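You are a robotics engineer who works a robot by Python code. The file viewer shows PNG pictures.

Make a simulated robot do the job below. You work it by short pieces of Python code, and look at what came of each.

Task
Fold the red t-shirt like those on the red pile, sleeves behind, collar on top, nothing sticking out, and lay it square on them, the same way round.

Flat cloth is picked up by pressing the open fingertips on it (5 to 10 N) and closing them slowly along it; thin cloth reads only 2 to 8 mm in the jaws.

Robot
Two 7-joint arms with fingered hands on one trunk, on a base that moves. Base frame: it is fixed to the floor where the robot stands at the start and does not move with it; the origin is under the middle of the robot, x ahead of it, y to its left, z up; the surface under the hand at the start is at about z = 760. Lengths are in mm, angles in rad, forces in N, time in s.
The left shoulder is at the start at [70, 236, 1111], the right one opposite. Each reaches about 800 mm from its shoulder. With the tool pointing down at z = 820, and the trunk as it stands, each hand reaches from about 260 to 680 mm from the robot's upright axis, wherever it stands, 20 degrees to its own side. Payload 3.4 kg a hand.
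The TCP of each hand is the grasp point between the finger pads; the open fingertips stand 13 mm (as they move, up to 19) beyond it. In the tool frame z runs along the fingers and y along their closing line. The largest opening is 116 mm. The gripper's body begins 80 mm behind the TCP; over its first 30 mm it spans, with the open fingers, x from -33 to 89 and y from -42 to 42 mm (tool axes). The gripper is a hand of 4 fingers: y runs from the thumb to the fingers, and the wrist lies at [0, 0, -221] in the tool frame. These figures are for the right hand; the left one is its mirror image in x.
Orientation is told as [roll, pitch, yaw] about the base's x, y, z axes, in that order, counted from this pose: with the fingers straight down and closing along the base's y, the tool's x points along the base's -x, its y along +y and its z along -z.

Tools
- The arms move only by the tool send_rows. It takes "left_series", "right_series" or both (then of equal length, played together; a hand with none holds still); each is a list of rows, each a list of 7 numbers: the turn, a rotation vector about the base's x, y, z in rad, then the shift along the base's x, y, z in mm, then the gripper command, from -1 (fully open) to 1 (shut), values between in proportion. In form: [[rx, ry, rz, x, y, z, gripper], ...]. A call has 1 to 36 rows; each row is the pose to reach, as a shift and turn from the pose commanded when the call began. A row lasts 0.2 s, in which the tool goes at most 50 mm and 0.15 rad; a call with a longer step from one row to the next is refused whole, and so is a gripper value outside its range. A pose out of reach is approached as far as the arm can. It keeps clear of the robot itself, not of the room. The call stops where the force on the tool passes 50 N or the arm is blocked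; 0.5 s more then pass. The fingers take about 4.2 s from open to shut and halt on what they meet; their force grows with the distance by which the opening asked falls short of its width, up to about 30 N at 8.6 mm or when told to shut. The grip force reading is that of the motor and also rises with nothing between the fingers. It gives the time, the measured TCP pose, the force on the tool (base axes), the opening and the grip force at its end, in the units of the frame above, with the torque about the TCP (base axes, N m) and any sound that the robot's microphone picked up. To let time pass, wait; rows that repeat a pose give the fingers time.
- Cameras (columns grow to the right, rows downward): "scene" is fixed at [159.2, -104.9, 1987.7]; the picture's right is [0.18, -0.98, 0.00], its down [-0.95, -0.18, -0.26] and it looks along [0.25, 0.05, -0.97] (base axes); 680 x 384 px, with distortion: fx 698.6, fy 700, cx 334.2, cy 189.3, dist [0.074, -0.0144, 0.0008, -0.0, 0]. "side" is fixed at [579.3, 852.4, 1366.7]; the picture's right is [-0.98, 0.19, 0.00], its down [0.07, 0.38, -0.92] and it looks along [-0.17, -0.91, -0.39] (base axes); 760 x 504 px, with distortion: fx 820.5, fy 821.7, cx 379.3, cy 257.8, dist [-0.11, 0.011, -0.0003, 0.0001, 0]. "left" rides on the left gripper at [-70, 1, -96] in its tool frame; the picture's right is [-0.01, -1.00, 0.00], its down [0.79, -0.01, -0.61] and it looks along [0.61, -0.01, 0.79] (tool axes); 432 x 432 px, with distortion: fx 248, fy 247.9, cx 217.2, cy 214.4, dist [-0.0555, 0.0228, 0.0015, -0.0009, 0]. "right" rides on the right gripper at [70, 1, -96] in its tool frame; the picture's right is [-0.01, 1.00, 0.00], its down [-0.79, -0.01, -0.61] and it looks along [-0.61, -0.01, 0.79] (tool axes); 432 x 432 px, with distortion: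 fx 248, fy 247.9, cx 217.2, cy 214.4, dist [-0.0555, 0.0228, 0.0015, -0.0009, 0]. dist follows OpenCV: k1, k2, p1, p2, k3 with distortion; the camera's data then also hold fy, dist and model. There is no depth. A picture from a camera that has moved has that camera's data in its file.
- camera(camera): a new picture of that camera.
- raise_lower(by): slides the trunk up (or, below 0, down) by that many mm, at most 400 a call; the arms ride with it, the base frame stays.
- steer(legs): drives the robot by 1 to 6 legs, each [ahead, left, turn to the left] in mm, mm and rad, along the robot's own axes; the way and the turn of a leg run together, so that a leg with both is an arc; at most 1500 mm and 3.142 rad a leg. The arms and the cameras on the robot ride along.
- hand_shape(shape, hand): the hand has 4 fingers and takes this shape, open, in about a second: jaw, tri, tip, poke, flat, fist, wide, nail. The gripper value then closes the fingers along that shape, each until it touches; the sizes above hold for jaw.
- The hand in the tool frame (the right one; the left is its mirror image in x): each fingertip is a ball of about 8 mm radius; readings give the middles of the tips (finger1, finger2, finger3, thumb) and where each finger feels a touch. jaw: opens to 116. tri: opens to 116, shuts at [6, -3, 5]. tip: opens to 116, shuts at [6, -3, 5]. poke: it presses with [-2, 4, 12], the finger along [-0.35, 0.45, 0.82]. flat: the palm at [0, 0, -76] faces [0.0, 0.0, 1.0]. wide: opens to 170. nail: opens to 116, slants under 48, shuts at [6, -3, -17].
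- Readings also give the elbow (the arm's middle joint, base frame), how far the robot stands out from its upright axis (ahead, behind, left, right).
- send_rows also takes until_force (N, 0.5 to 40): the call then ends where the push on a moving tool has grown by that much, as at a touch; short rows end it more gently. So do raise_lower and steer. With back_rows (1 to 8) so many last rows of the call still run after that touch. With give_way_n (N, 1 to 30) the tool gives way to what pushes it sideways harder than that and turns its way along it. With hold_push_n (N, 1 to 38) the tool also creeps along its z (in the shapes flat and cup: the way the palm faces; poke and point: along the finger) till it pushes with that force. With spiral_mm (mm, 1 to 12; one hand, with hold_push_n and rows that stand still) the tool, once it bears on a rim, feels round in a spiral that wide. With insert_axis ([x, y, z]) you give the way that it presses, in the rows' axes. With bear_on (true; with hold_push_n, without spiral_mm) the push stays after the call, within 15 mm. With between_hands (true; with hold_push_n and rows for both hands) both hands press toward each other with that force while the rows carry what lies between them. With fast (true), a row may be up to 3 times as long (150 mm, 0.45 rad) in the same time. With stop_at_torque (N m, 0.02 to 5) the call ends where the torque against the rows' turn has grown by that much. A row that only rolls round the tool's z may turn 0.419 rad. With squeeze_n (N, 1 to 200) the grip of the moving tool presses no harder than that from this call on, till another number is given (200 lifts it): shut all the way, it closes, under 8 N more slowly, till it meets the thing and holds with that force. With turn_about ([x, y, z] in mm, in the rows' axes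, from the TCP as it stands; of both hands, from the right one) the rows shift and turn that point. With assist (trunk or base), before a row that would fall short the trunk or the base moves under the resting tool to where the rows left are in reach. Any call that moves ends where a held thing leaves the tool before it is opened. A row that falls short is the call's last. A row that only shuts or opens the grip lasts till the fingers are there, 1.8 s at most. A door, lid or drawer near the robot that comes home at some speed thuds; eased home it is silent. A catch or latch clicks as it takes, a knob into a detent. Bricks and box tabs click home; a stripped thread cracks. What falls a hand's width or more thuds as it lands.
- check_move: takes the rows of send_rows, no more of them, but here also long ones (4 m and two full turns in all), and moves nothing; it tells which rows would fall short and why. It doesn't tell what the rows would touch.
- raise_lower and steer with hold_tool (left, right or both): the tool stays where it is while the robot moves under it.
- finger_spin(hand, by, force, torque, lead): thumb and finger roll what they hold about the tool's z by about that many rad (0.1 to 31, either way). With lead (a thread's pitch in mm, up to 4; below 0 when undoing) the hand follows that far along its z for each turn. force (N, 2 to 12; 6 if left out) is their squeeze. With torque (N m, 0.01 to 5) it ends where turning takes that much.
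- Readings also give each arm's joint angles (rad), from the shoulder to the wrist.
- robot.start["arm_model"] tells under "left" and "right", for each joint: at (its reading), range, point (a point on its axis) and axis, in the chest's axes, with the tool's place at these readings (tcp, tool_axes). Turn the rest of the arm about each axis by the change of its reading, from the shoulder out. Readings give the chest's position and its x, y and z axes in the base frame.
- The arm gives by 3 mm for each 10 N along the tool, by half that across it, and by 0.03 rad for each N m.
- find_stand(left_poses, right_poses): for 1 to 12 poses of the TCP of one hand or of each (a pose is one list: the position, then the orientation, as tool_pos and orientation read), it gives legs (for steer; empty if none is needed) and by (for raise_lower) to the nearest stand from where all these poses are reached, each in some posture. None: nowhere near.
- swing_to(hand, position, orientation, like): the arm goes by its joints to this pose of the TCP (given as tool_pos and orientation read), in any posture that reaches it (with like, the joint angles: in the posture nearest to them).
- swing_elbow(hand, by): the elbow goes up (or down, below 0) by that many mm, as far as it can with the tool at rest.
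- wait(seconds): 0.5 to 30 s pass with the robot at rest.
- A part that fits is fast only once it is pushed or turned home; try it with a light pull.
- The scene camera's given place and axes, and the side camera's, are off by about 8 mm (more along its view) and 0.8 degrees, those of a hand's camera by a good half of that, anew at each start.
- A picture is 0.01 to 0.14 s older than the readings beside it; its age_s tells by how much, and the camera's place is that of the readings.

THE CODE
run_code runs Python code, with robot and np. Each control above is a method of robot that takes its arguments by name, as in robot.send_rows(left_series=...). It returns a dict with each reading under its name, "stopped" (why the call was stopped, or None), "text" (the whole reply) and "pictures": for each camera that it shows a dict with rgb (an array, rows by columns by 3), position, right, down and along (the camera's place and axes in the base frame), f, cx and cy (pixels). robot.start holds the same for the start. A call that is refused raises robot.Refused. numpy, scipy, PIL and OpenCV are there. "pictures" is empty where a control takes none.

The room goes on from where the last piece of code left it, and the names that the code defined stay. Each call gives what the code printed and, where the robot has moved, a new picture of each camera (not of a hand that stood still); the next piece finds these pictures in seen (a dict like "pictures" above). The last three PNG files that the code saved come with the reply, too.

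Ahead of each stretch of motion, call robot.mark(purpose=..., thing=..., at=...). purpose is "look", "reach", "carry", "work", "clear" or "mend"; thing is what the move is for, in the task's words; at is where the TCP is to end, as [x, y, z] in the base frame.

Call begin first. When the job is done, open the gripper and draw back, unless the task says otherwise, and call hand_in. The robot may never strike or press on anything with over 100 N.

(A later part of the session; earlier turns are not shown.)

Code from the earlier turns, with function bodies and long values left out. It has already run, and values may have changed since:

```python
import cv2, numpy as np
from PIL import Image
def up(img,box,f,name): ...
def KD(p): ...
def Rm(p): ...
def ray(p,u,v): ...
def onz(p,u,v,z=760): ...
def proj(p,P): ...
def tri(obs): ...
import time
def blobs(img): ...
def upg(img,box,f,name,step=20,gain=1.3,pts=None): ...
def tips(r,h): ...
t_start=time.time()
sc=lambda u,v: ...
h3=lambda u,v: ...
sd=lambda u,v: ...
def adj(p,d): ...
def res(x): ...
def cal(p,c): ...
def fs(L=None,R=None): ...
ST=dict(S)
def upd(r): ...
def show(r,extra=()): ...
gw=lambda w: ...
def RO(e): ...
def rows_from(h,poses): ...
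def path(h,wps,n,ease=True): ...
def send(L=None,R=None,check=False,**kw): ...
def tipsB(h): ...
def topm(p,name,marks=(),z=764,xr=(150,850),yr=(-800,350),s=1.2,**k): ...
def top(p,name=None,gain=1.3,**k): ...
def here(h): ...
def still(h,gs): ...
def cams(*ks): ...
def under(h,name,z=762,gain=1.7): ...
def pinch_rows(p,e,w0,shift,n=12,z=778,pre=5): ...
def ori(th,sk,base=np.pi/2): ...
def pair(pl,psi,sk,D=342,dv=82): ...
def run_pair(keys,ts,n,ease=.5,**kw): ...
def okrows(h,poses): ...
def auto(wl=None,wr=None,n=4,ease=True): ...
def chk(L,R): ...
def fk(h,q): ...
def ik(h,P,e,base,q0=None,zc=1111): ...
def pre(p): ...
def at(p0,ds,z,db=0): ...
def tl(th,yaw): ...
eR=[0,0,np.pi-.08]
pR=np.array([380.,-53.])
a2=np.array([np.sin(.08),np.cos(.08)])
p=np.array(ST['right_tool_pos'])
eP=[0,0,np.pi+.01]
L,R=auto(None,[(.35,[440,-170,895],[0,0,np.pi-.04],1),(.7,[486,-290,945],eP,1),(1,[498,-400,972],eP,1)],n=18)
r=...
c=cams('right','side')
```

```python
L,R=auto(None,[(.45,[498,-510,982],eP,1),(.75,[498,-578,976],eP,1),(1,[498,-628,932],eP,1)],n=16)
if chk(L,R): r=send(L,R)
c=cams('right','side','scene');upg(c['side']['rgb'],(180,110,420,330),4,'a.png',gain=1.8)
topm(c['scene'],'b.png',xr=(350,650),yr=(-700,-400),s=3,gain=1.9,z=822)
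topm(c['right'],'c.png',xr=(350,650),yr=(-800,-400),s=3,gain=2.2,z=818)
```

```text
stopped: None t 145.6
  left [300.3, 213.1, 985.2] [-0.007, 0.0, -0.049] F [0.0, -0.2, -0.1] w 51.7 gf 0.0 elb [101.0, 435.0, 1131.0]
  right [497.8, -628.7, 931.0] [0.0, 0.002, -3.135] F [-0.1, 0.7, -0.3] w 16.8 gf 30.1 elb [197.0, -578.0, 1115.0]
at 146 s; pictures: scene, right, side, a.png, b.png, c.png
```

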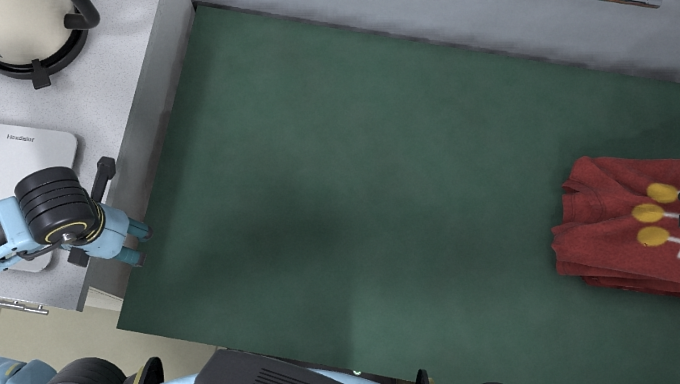

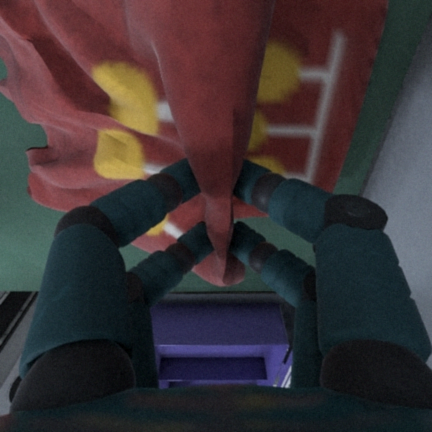

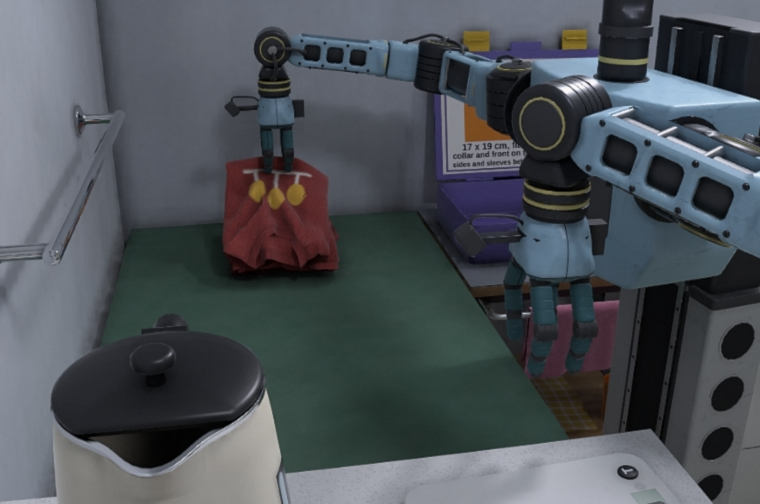

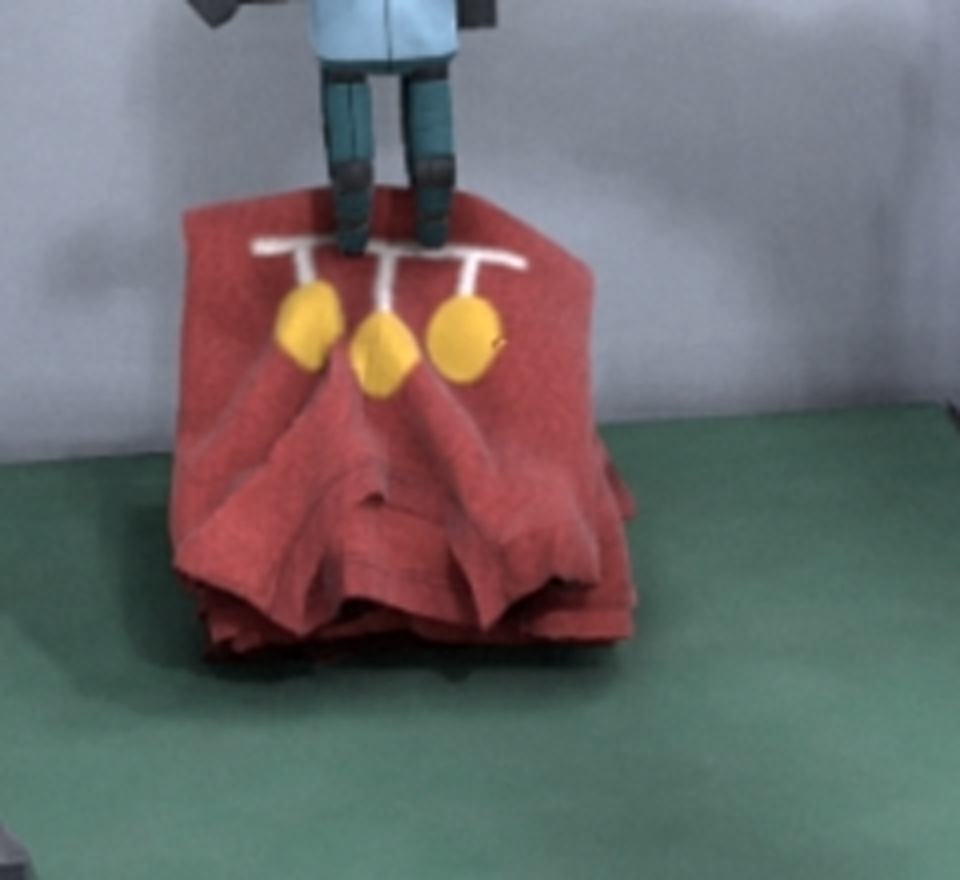

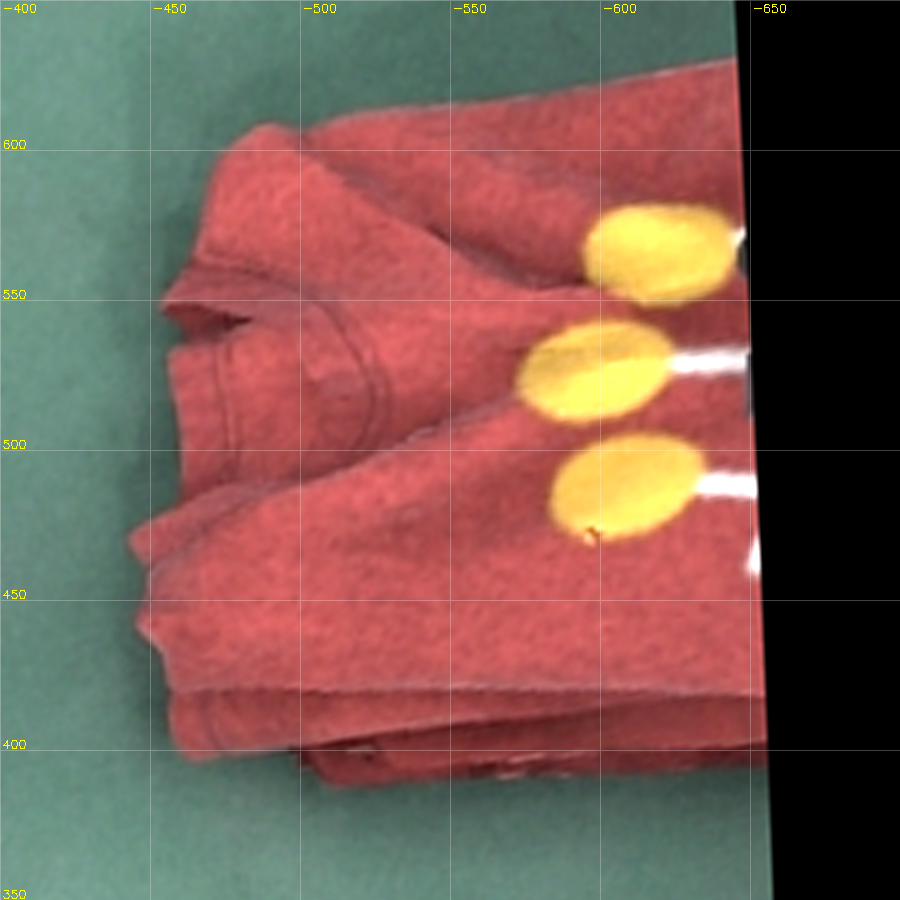

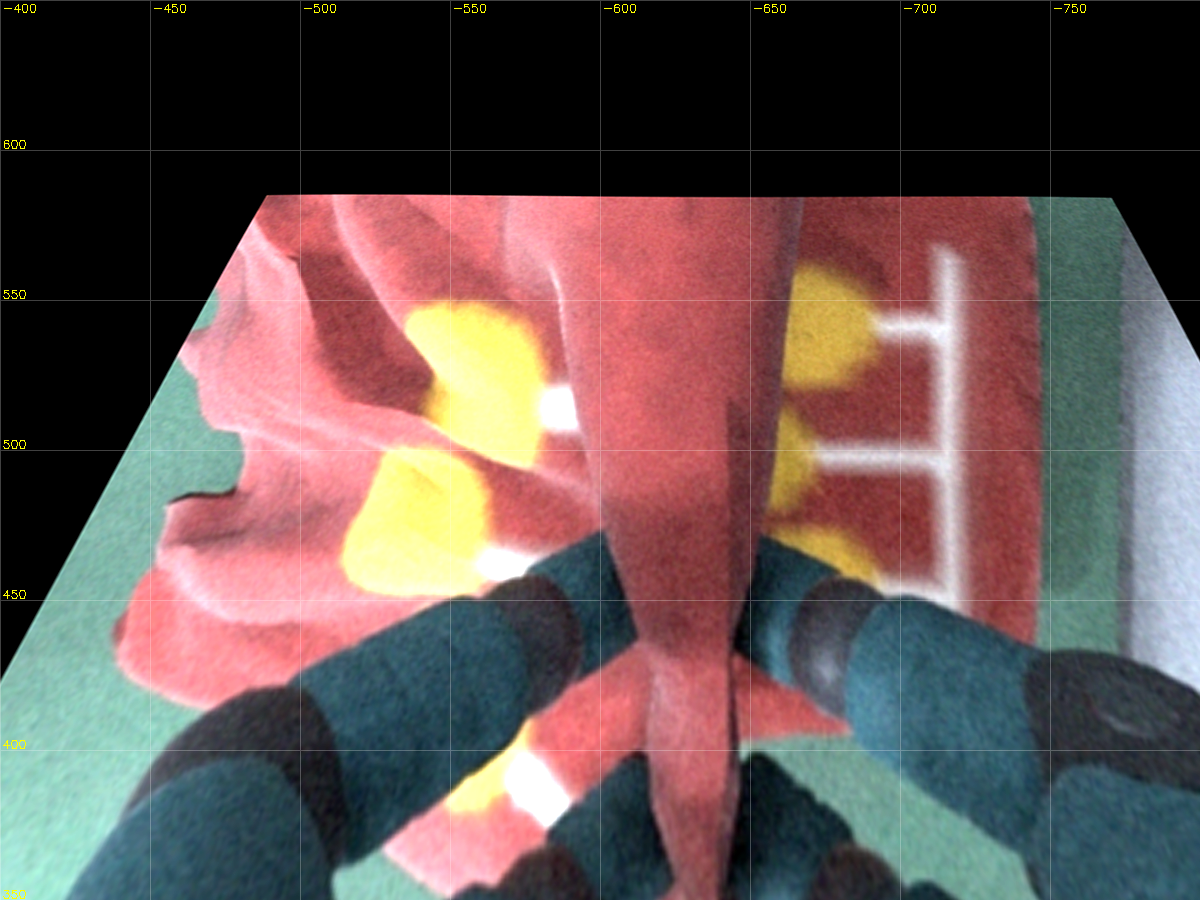

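```python
L,R=auto(None,[(.55,[494,-684,890],eP,1),(1,[493,-709,848],eP,1)],n=11)
if chk(L,R): r=send(L,R)
c=cams('right','side','scene');upg(c['side']['rgb'],(180,110,420,330),4,'a.png',gain=1.8)
topm(c['scene'],'b.png',xr=(350,650),yr=(-700,-400),s=3,gain=1.9,z=830)
print(time.time()-t_start)
```

```text
stopped: None t 150.1
  left [300.3, 213.1, 985.2] [-0.007, 0.0, -0.049] F [0.1, 0.0, -0.3] w 51.7 gf 0.1 elb [101.0, 435.0, 1131.0]
  right [493.0, -709.1, 848.5] [0.0, -0.002, -3.126] F [0.4, 0.9, 0.2] w 16.8 gf 30.3 elb [220.0, -573.0, 1105.0]
3923.3091678619385
at 150 s; pictures: scene, right, side, a.png, b.png
```

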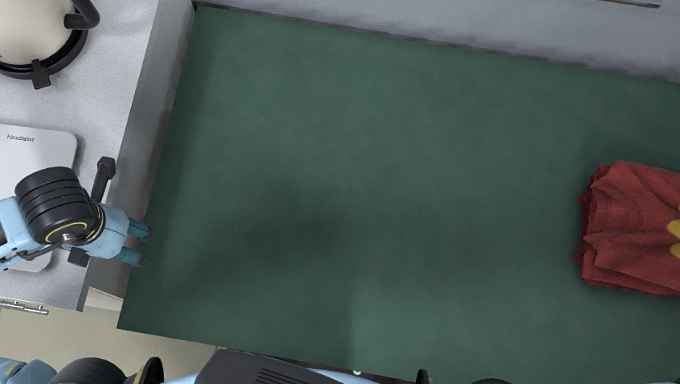

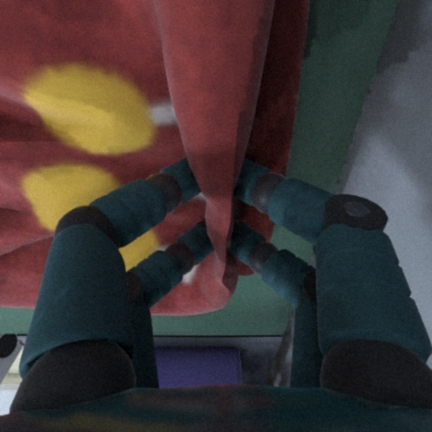

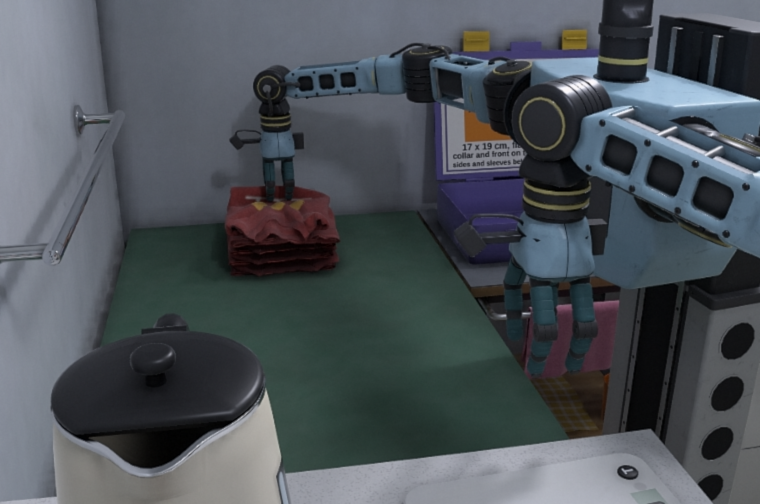

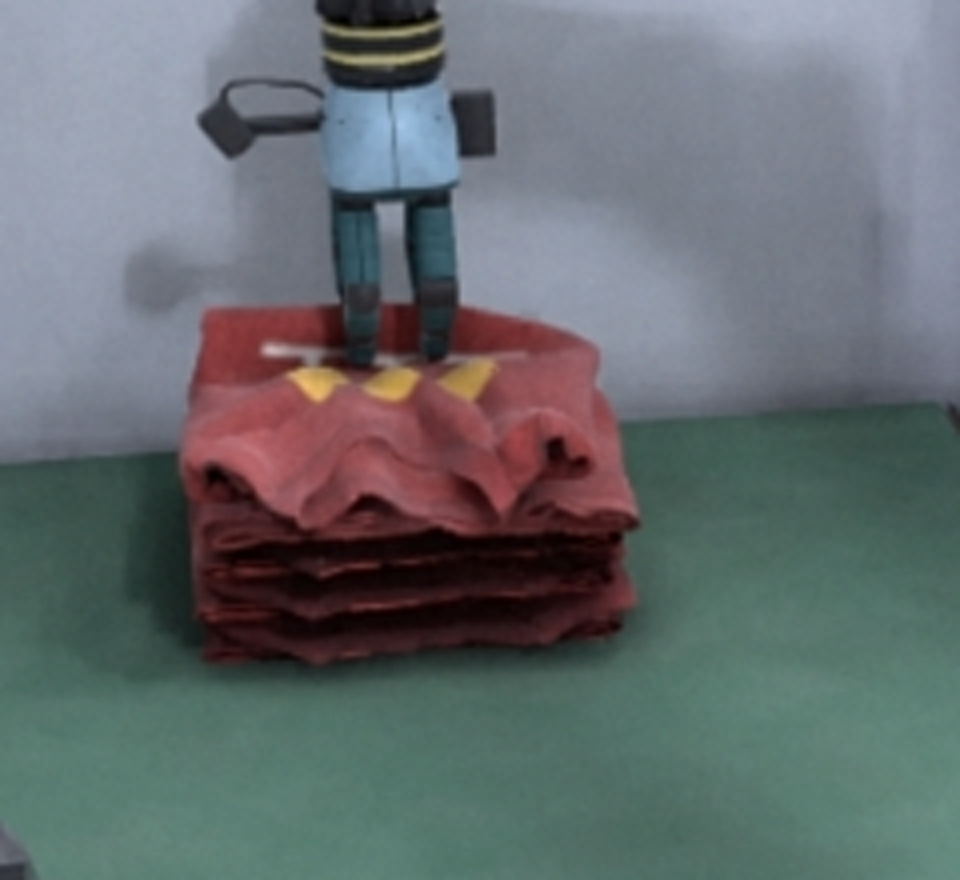

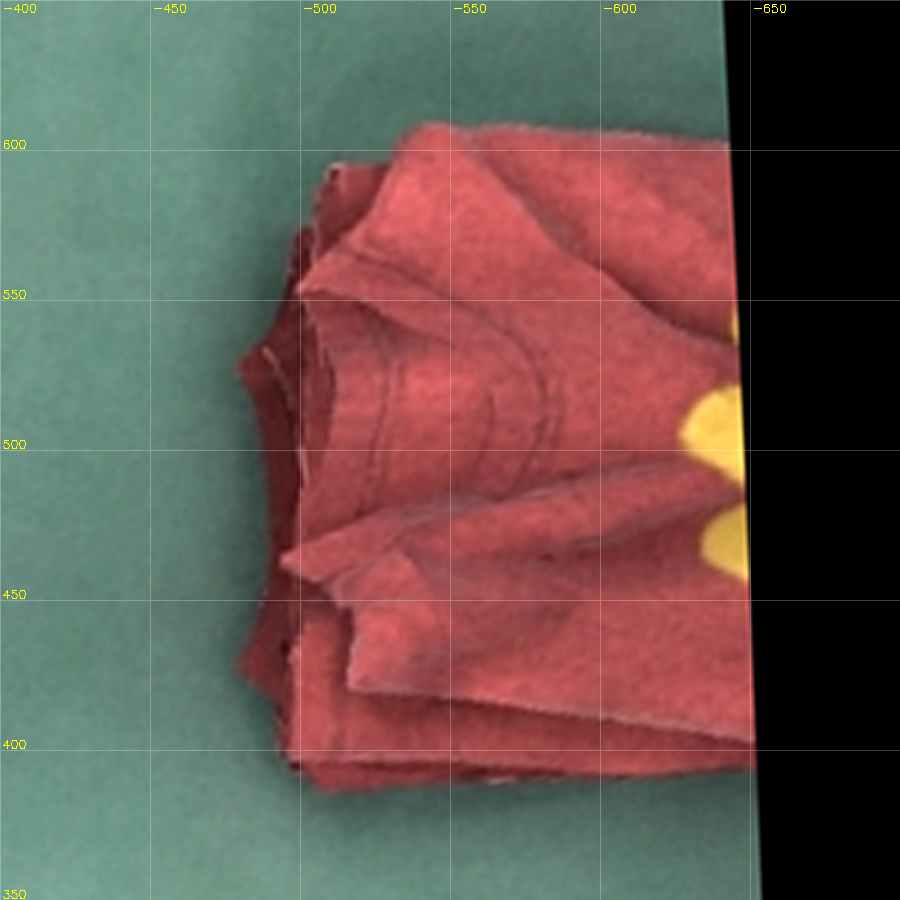

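```python
robot.mark(purpose='clear',thing='red t-shirt',at=[480,-580,960])
p=np.array(ST['right_tool_pos'])
rows=[(p+[0,-k*1.0,0],eP,1+(gw(70)-1)*k/9) for k in range(1,10)]+[(p+[0,-9,0],eP,gw(70))]*2
r=send(None,rows)
L,R=auto(None,[(.35,p+[-4,-9,50],eP,gw(70)),(1,[470,-600,975],eP,gw(70))],n=10)
if chk(L,R): r=send(L,R)
c=cams('right','side','scene');upg(c['side']['rgb'],(200,160,370,300),6,'a.png',gain=1.8)
topm(c['scene'],'b.png',xr=(350,650),yr=(-700,-400),s=3,gain=1.9,z=832)
topm(c['right'],'c.png',xr=(350,650),yr=(-800,-400),s=3,gain=2.2,z=832)
```

```text
stopped: None t 153.8
  left [300.3, 213.0, 985.2] [-0.007, 0.002, -0.049] F [-0.1, 0.3, -0.1] w 51.7 gf 0.1 elb [101.0, 435.0, 1131.0]
  right [493.1, -718.0, 848.0] [0.0, -0.002, -3.135] F [0.3, 0.7, 0.4] w 69.4 gf 0.0 elb [226.0, -571.0, 1103.0]
stopped: None t 156.5
  left [300.3, 213.2, 985.1] [-0.007, 0.002, -0.051] F [-0.1, -0.1, -0.2] w 51.7 gf 0.1 elb [101.0, 435.0, 1131.0]
  right [470.1, -599.9, 975.0] [0.0, 0.0, -3.126] F [0.0, -0.4, -0.2] w 69.6 gf 0.0 elb [174.0, -581.0, 1121.0]
at 157 s; pictures: scene, right, side, a.png, b.png, c.png
```

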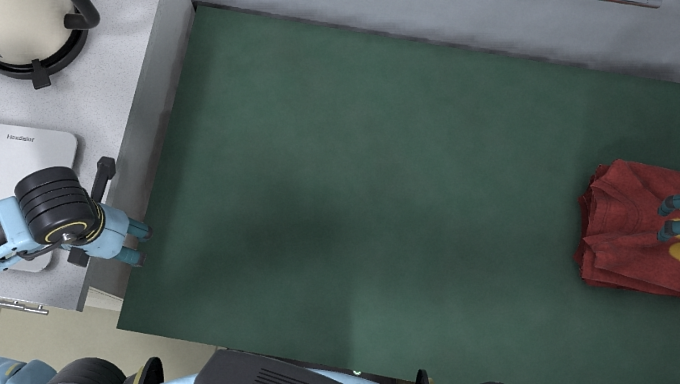

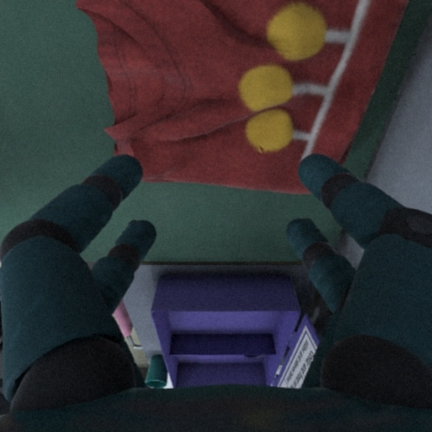

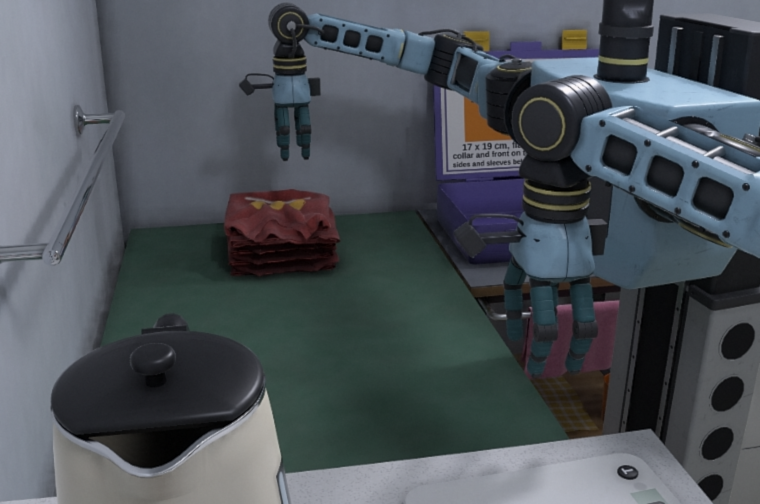

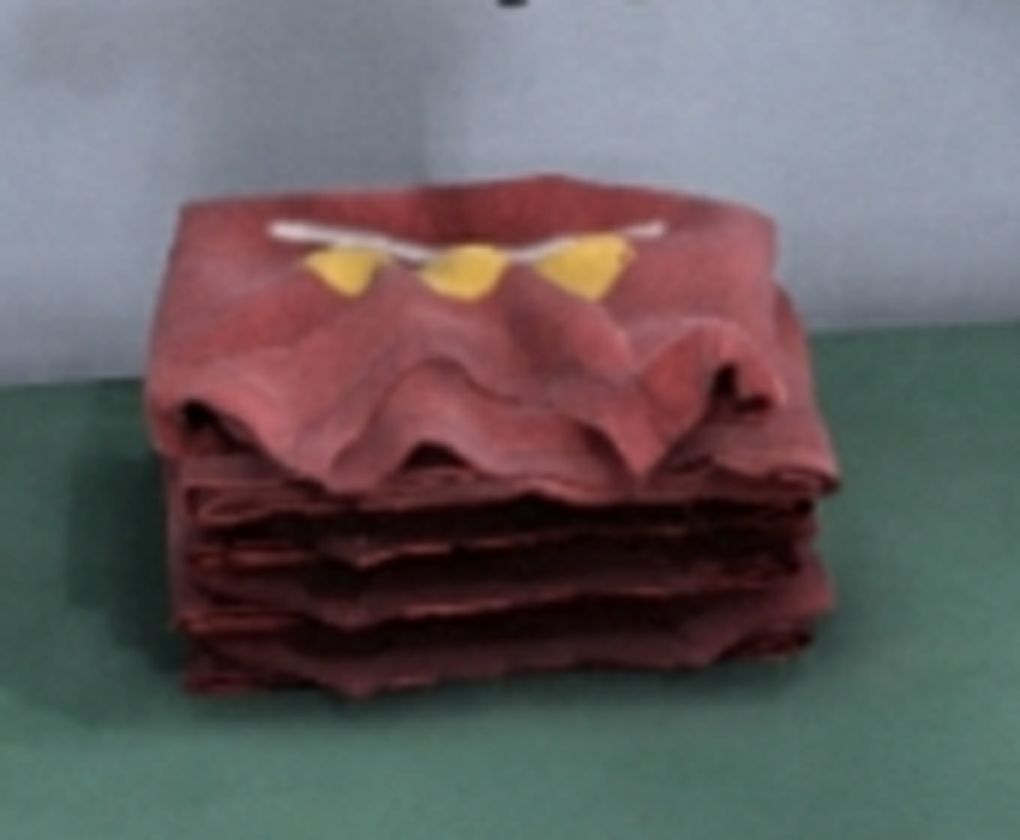

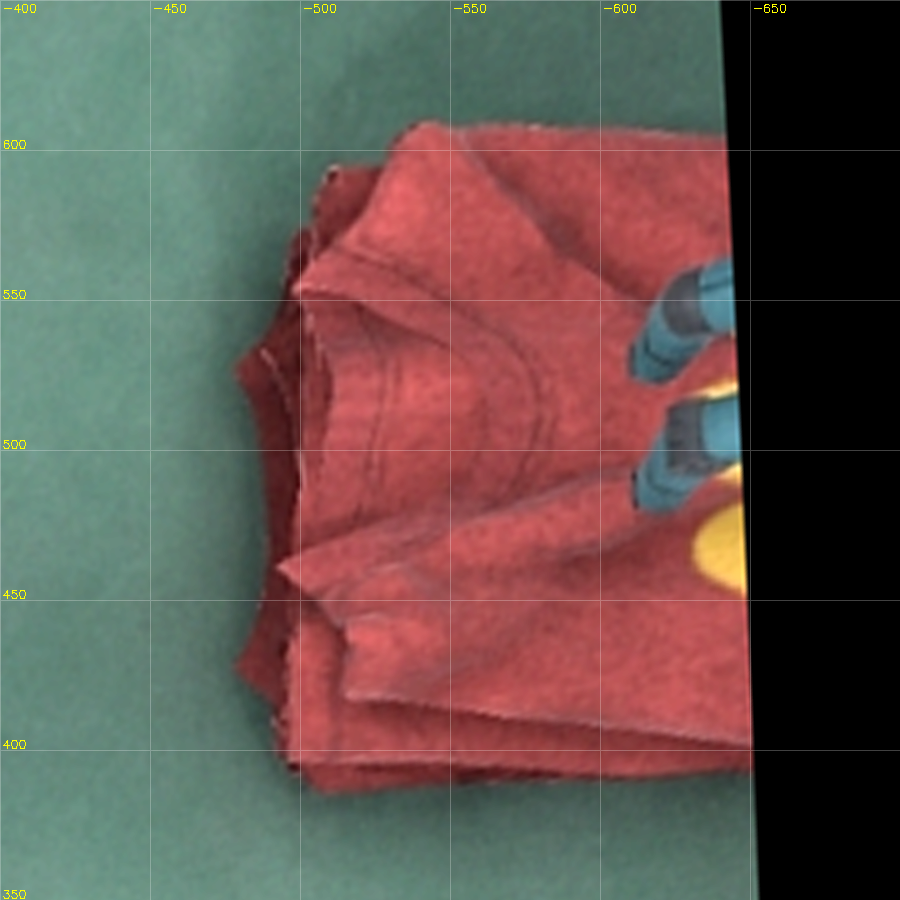

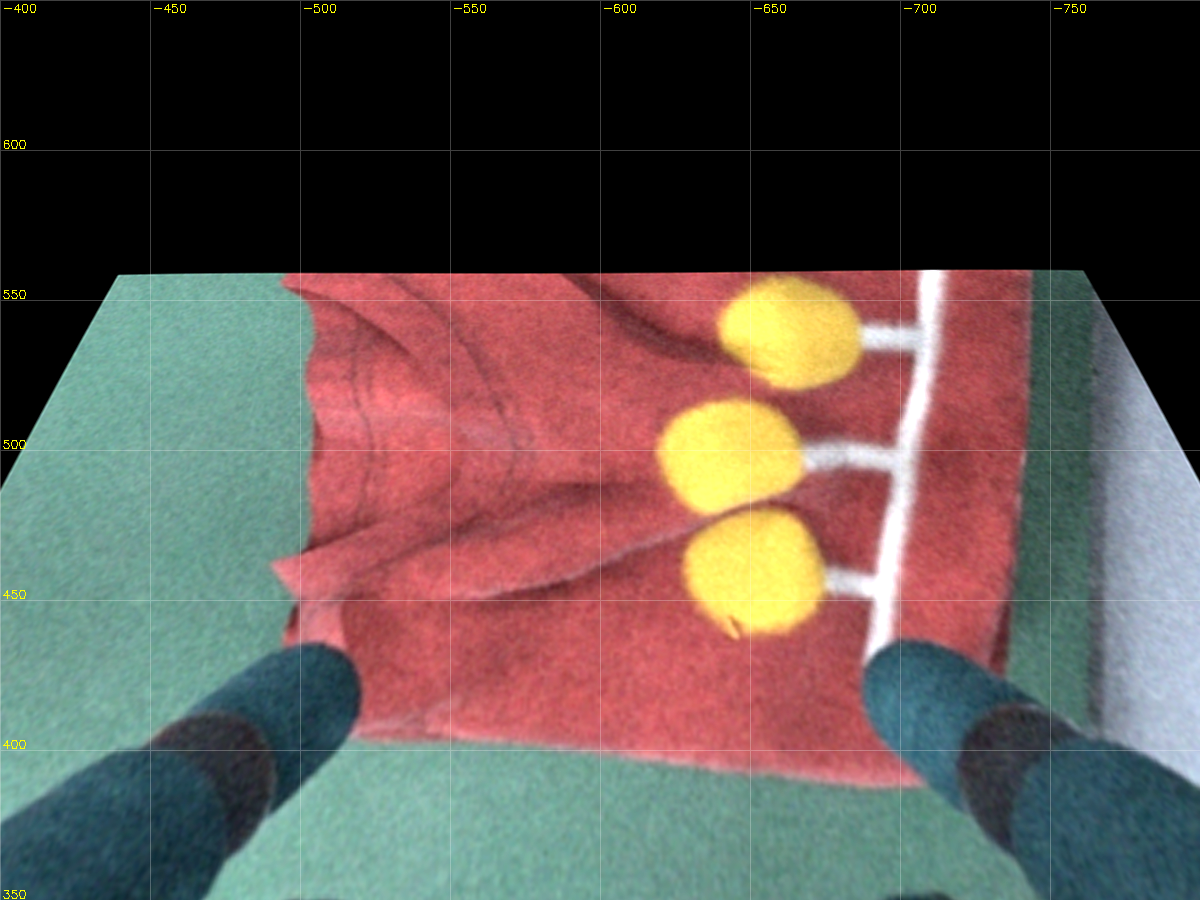

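```python
robot.mark(purpose='work',thing='red t-shirt',at=[421,-548,840])
L,R=auto(None,[(.7,[447,-548,885],eP,gw(30)),(1,[447,-546,858],eP,gw(30))],n=9)
if chk(L,R): r=send(L,R)
p=np.array(ST['right_tool_pos'])
r=send(None,[(p+[0,0,-3*k],eP,gw(30)) for k in range(1,13)],until_force=3)
print(r['text'][-700:])
c=cams('right','side');upg(c['side']['rgb'],(200,160,370,300),6,'a.png',gain=1.8)
print(time.time()-t_start)
```

```text
stopped: None t 158.8
  left [300.2, 213.4, 985.1] [-0.007, 0.0, -0.049] F [0.0, -0.2, -0.1] w 51.7 gf 0.1 elb [101.0, 435.0, 1131.0]
  right [446.9, -545.5, 858.8] [-0.003, 0.002, -3.133] F [-0.1, 0.0, 0.9] w 30.7 gf 0.0 elb [145.0, -583.0, 1118.0]
stopped: stopped in row 7 (right hand): the force on the tool changed by as much as was asked; the commanded pose now lies on the row's line, as far along as the tool got t 160.7
  left [300.3, 213.6, 984.9] [-0.009, 0.002, -0.049] F [-0.2, 0.1, -0.1] w 51.7 gf 0.1 elb [101.0, 435.0, 1131.0]
  right [447.5, -545.3, 846.7] [-0.003, 0.002, -3.133] F [-0.4, 0.3, 2.5] w 30.0 gf 0.0 elb [148.0, -583.0, 1118.0]
ape: jaw
right_fingertips: [[19.3, 23.2, 4.0], [-18.1, 23.2, 5.3], [-18.9, -23.5, 4.9], [18.7, -23.5, 4.8]]
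right_joint angles: [1.379, 1.805, -1.541, 1.894, -1.576, 1.405, -1.361]
right_elbow: [148.0, -583.0, 1118.0]
right joints allow a turn about the tool's z of: [4.363, -1.571]
trunk travel left (down, up): [-617.0, 323.0]
robot x, y, heading: [49.1, -83.3, 0.127]
stands out: [430.0, 260.0, 570.0, 570.0]
chest position: [49.5, -82.5, 1110.5]
chest axes: [[0.992, 0.1261, -0.0011], [-0.1261, 0.992, 0.0003], [0.0011, -0.0001, 1.0]]
stopped in row 7 (right hand): the force on the tool changed by as much as was asked; the commanded pose now lies on the row's line, as far along as the tool got
4218.899671316147
at 161 s; pictures: scene, right, side, a.png
```

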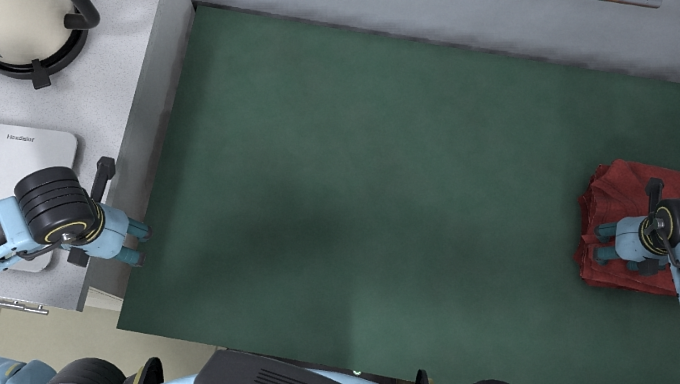

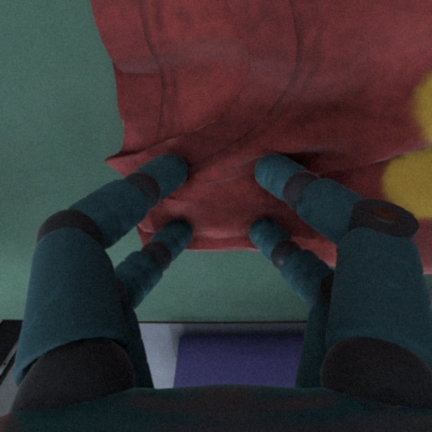

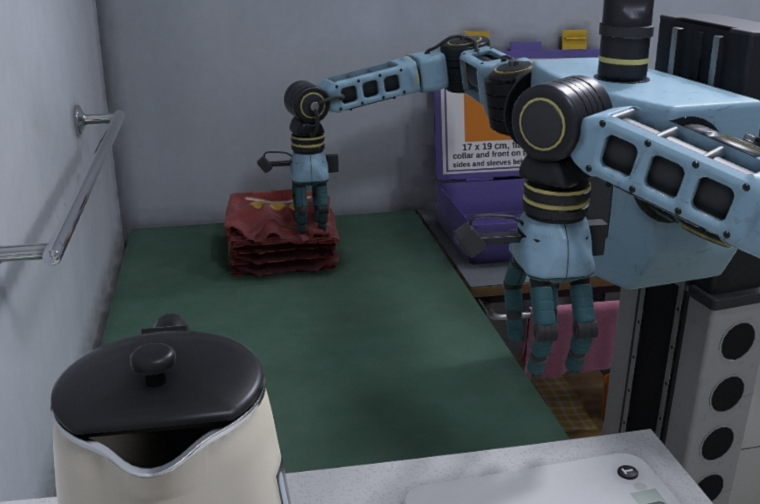

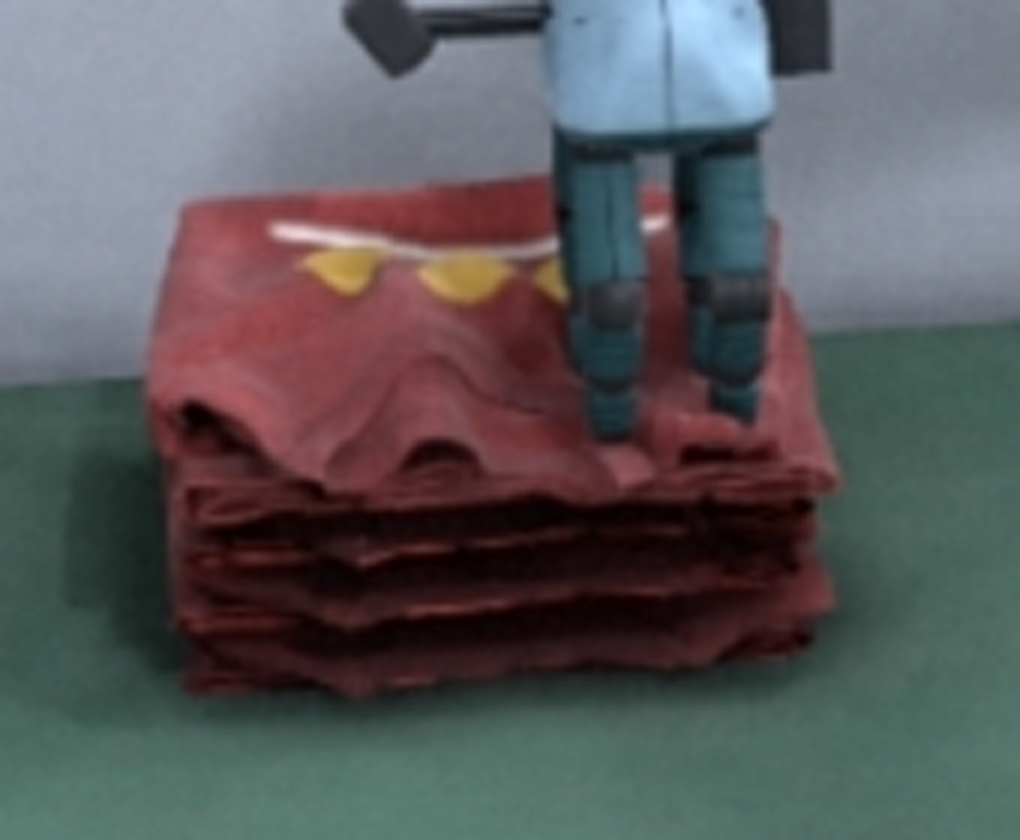

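```python
p=np.array(ST['right_tool_pos']);print(p)
robot.mark(purpose='work',thing='red t-shirt',at=[p[0]-21,p[1]-2,p[2]])
r=send(None,[(p+[-21*k/7,-2*k/7,0.5],eP,gw(30)) for k in range(1,8)])
c=cams('right','side','scene');upg(c['side']['rgb'],(200,160,370,300),6,'a.png',gain=1.8)
topm(c['scene'],'b.png',xr=(350,650),yr=(-700,-400),s=3,gain=1.9,z=832)
print(time.time()-t_start)
```

```text
[ 447.5 -545.3  846.7]
stopped: None t 162.4
  left [300.3, 213.5, 985.1] [-0.007, 0.0, -0.049] F [0.2, 0.0, 0.0] w 51.7 gf 0.0 elb [101.0, 435.0, 1131.0]
  right [426.6, -547.3, 846.3] [0.005, 0.002, -3.133] F [1.2, -0.1, 0.2] w 31.1 gf 0.1 elb [127.0, -582.0, 1123.0]
15665.454767227173
at 163 s; pictures: scene, right, side, a.png, b.png
```

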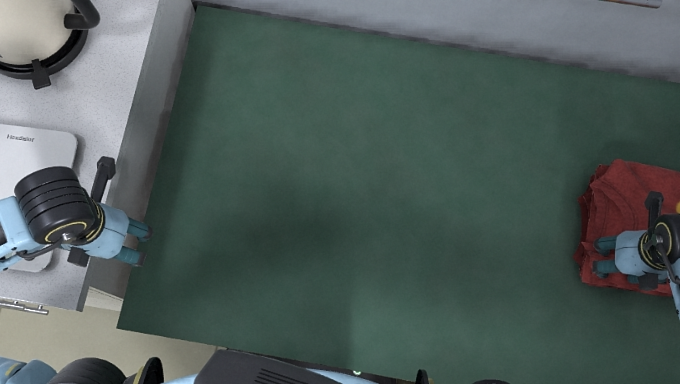

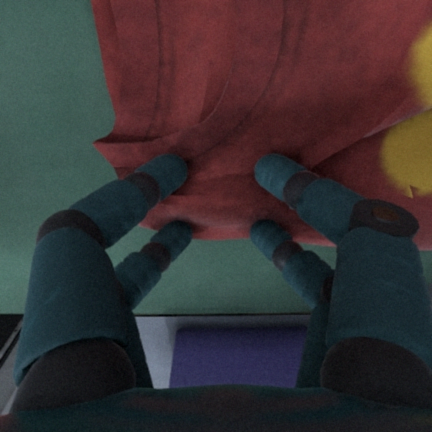

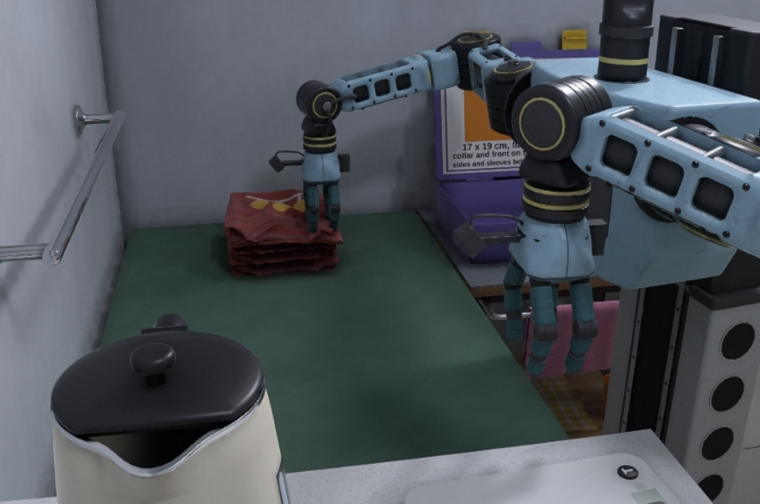

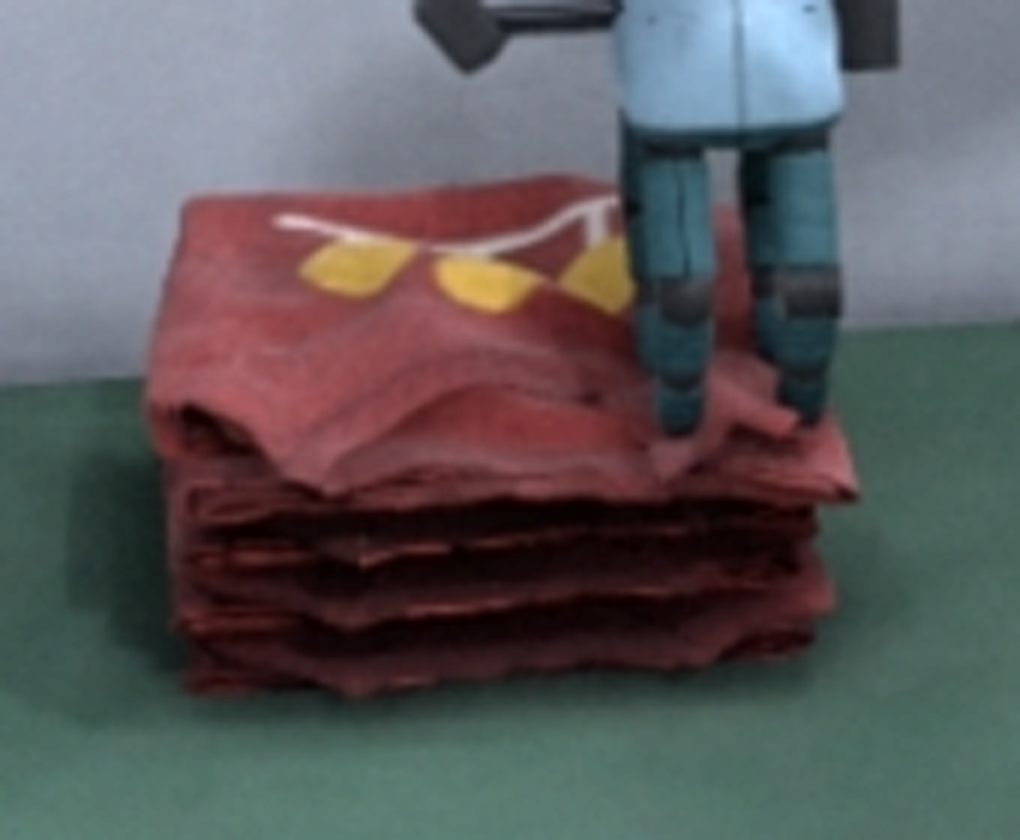

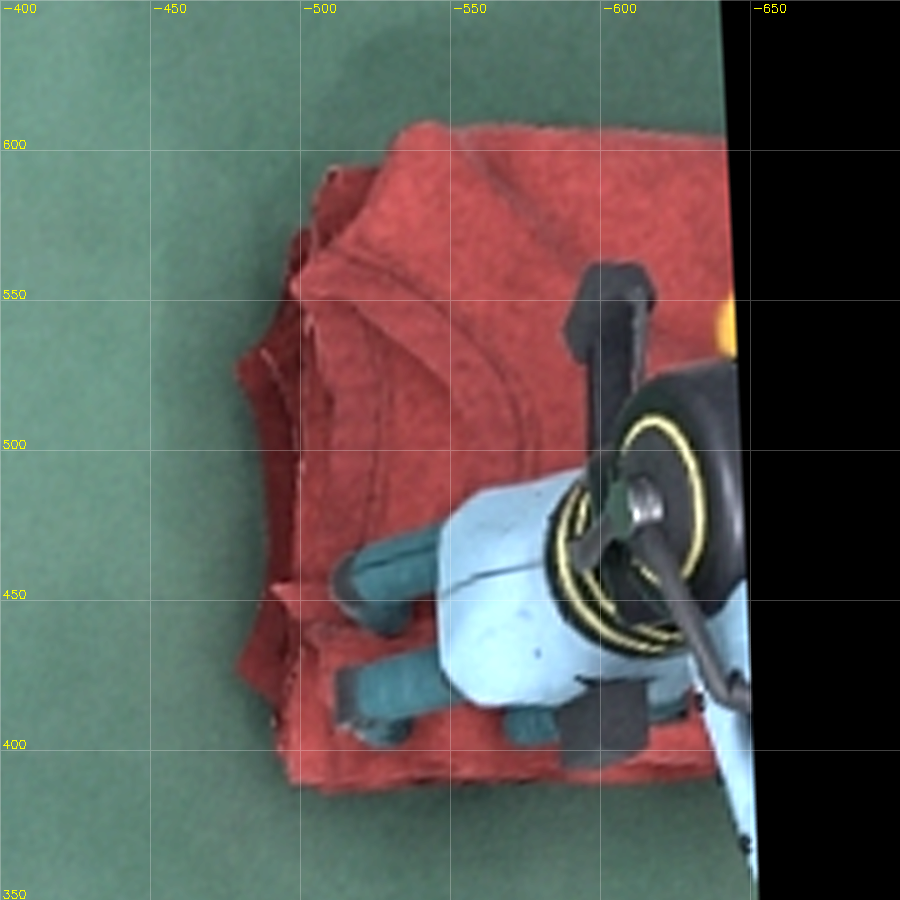

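```python
p=np.array(ST['right_tool_pos'])
robot.mark(purpose='clear',thing='red t-shirt',at=[520,-590,1000])
L,R=auto(None,[(.3,p+[0,0,36],eP,gw(36)),(1,[520,-590,1000],eP,gw(100))],n=11)
if chk(L,R): r=send(L,R)
c=cams('right','side','scene');upg(c['side']['rgb'],(200,160,370,300),6,'a.png',gain=1.8)
def box(im,xr,yr,s,name):
    q=np.array([[400,-530],[439,-498],[548,-497],[595,-528],[596,-746],[406,-746]],float)
    pts=np.stack([(yr[1]-q[:,1])*s,(xr[1]-q[:,0])*s],1).astype(np.int32)
    cv2.polylines(im,[pts],True,(0,255,255),1);Image.fromarray(im).save(name)
box(topm(c['scene'],None,xr=(350,650),yr=(-700,-450),s=3,gain=1.9,z=838),(350,650),(-700,-450),3,'b.png')
box(topm(c['right'],None,xr=(350,650),yr=(-800,-450),s=3,gain=2.2,z=838),(350,650),(-800,-450),3,'c.png')
```

```text
stopped: None t 165.4
  left [300.0, 213.2, 985.2] [-0.007, 0.0, -0.049] F [0.3, 0.0, -0.1] w 51.7 gf 0.0 elb [101.0, 435.0, 1131.0]
  right [519.1, -589.9, 999.7] [-0.003, -0.002, -3.133] F [-0.6, 0.2, -0.2] w 100.0 gf 0.0 elb [231.9, -569.0, 1119.0]
at 165 s; pictures: scene, right, side, a.png, b.png, c.png
```

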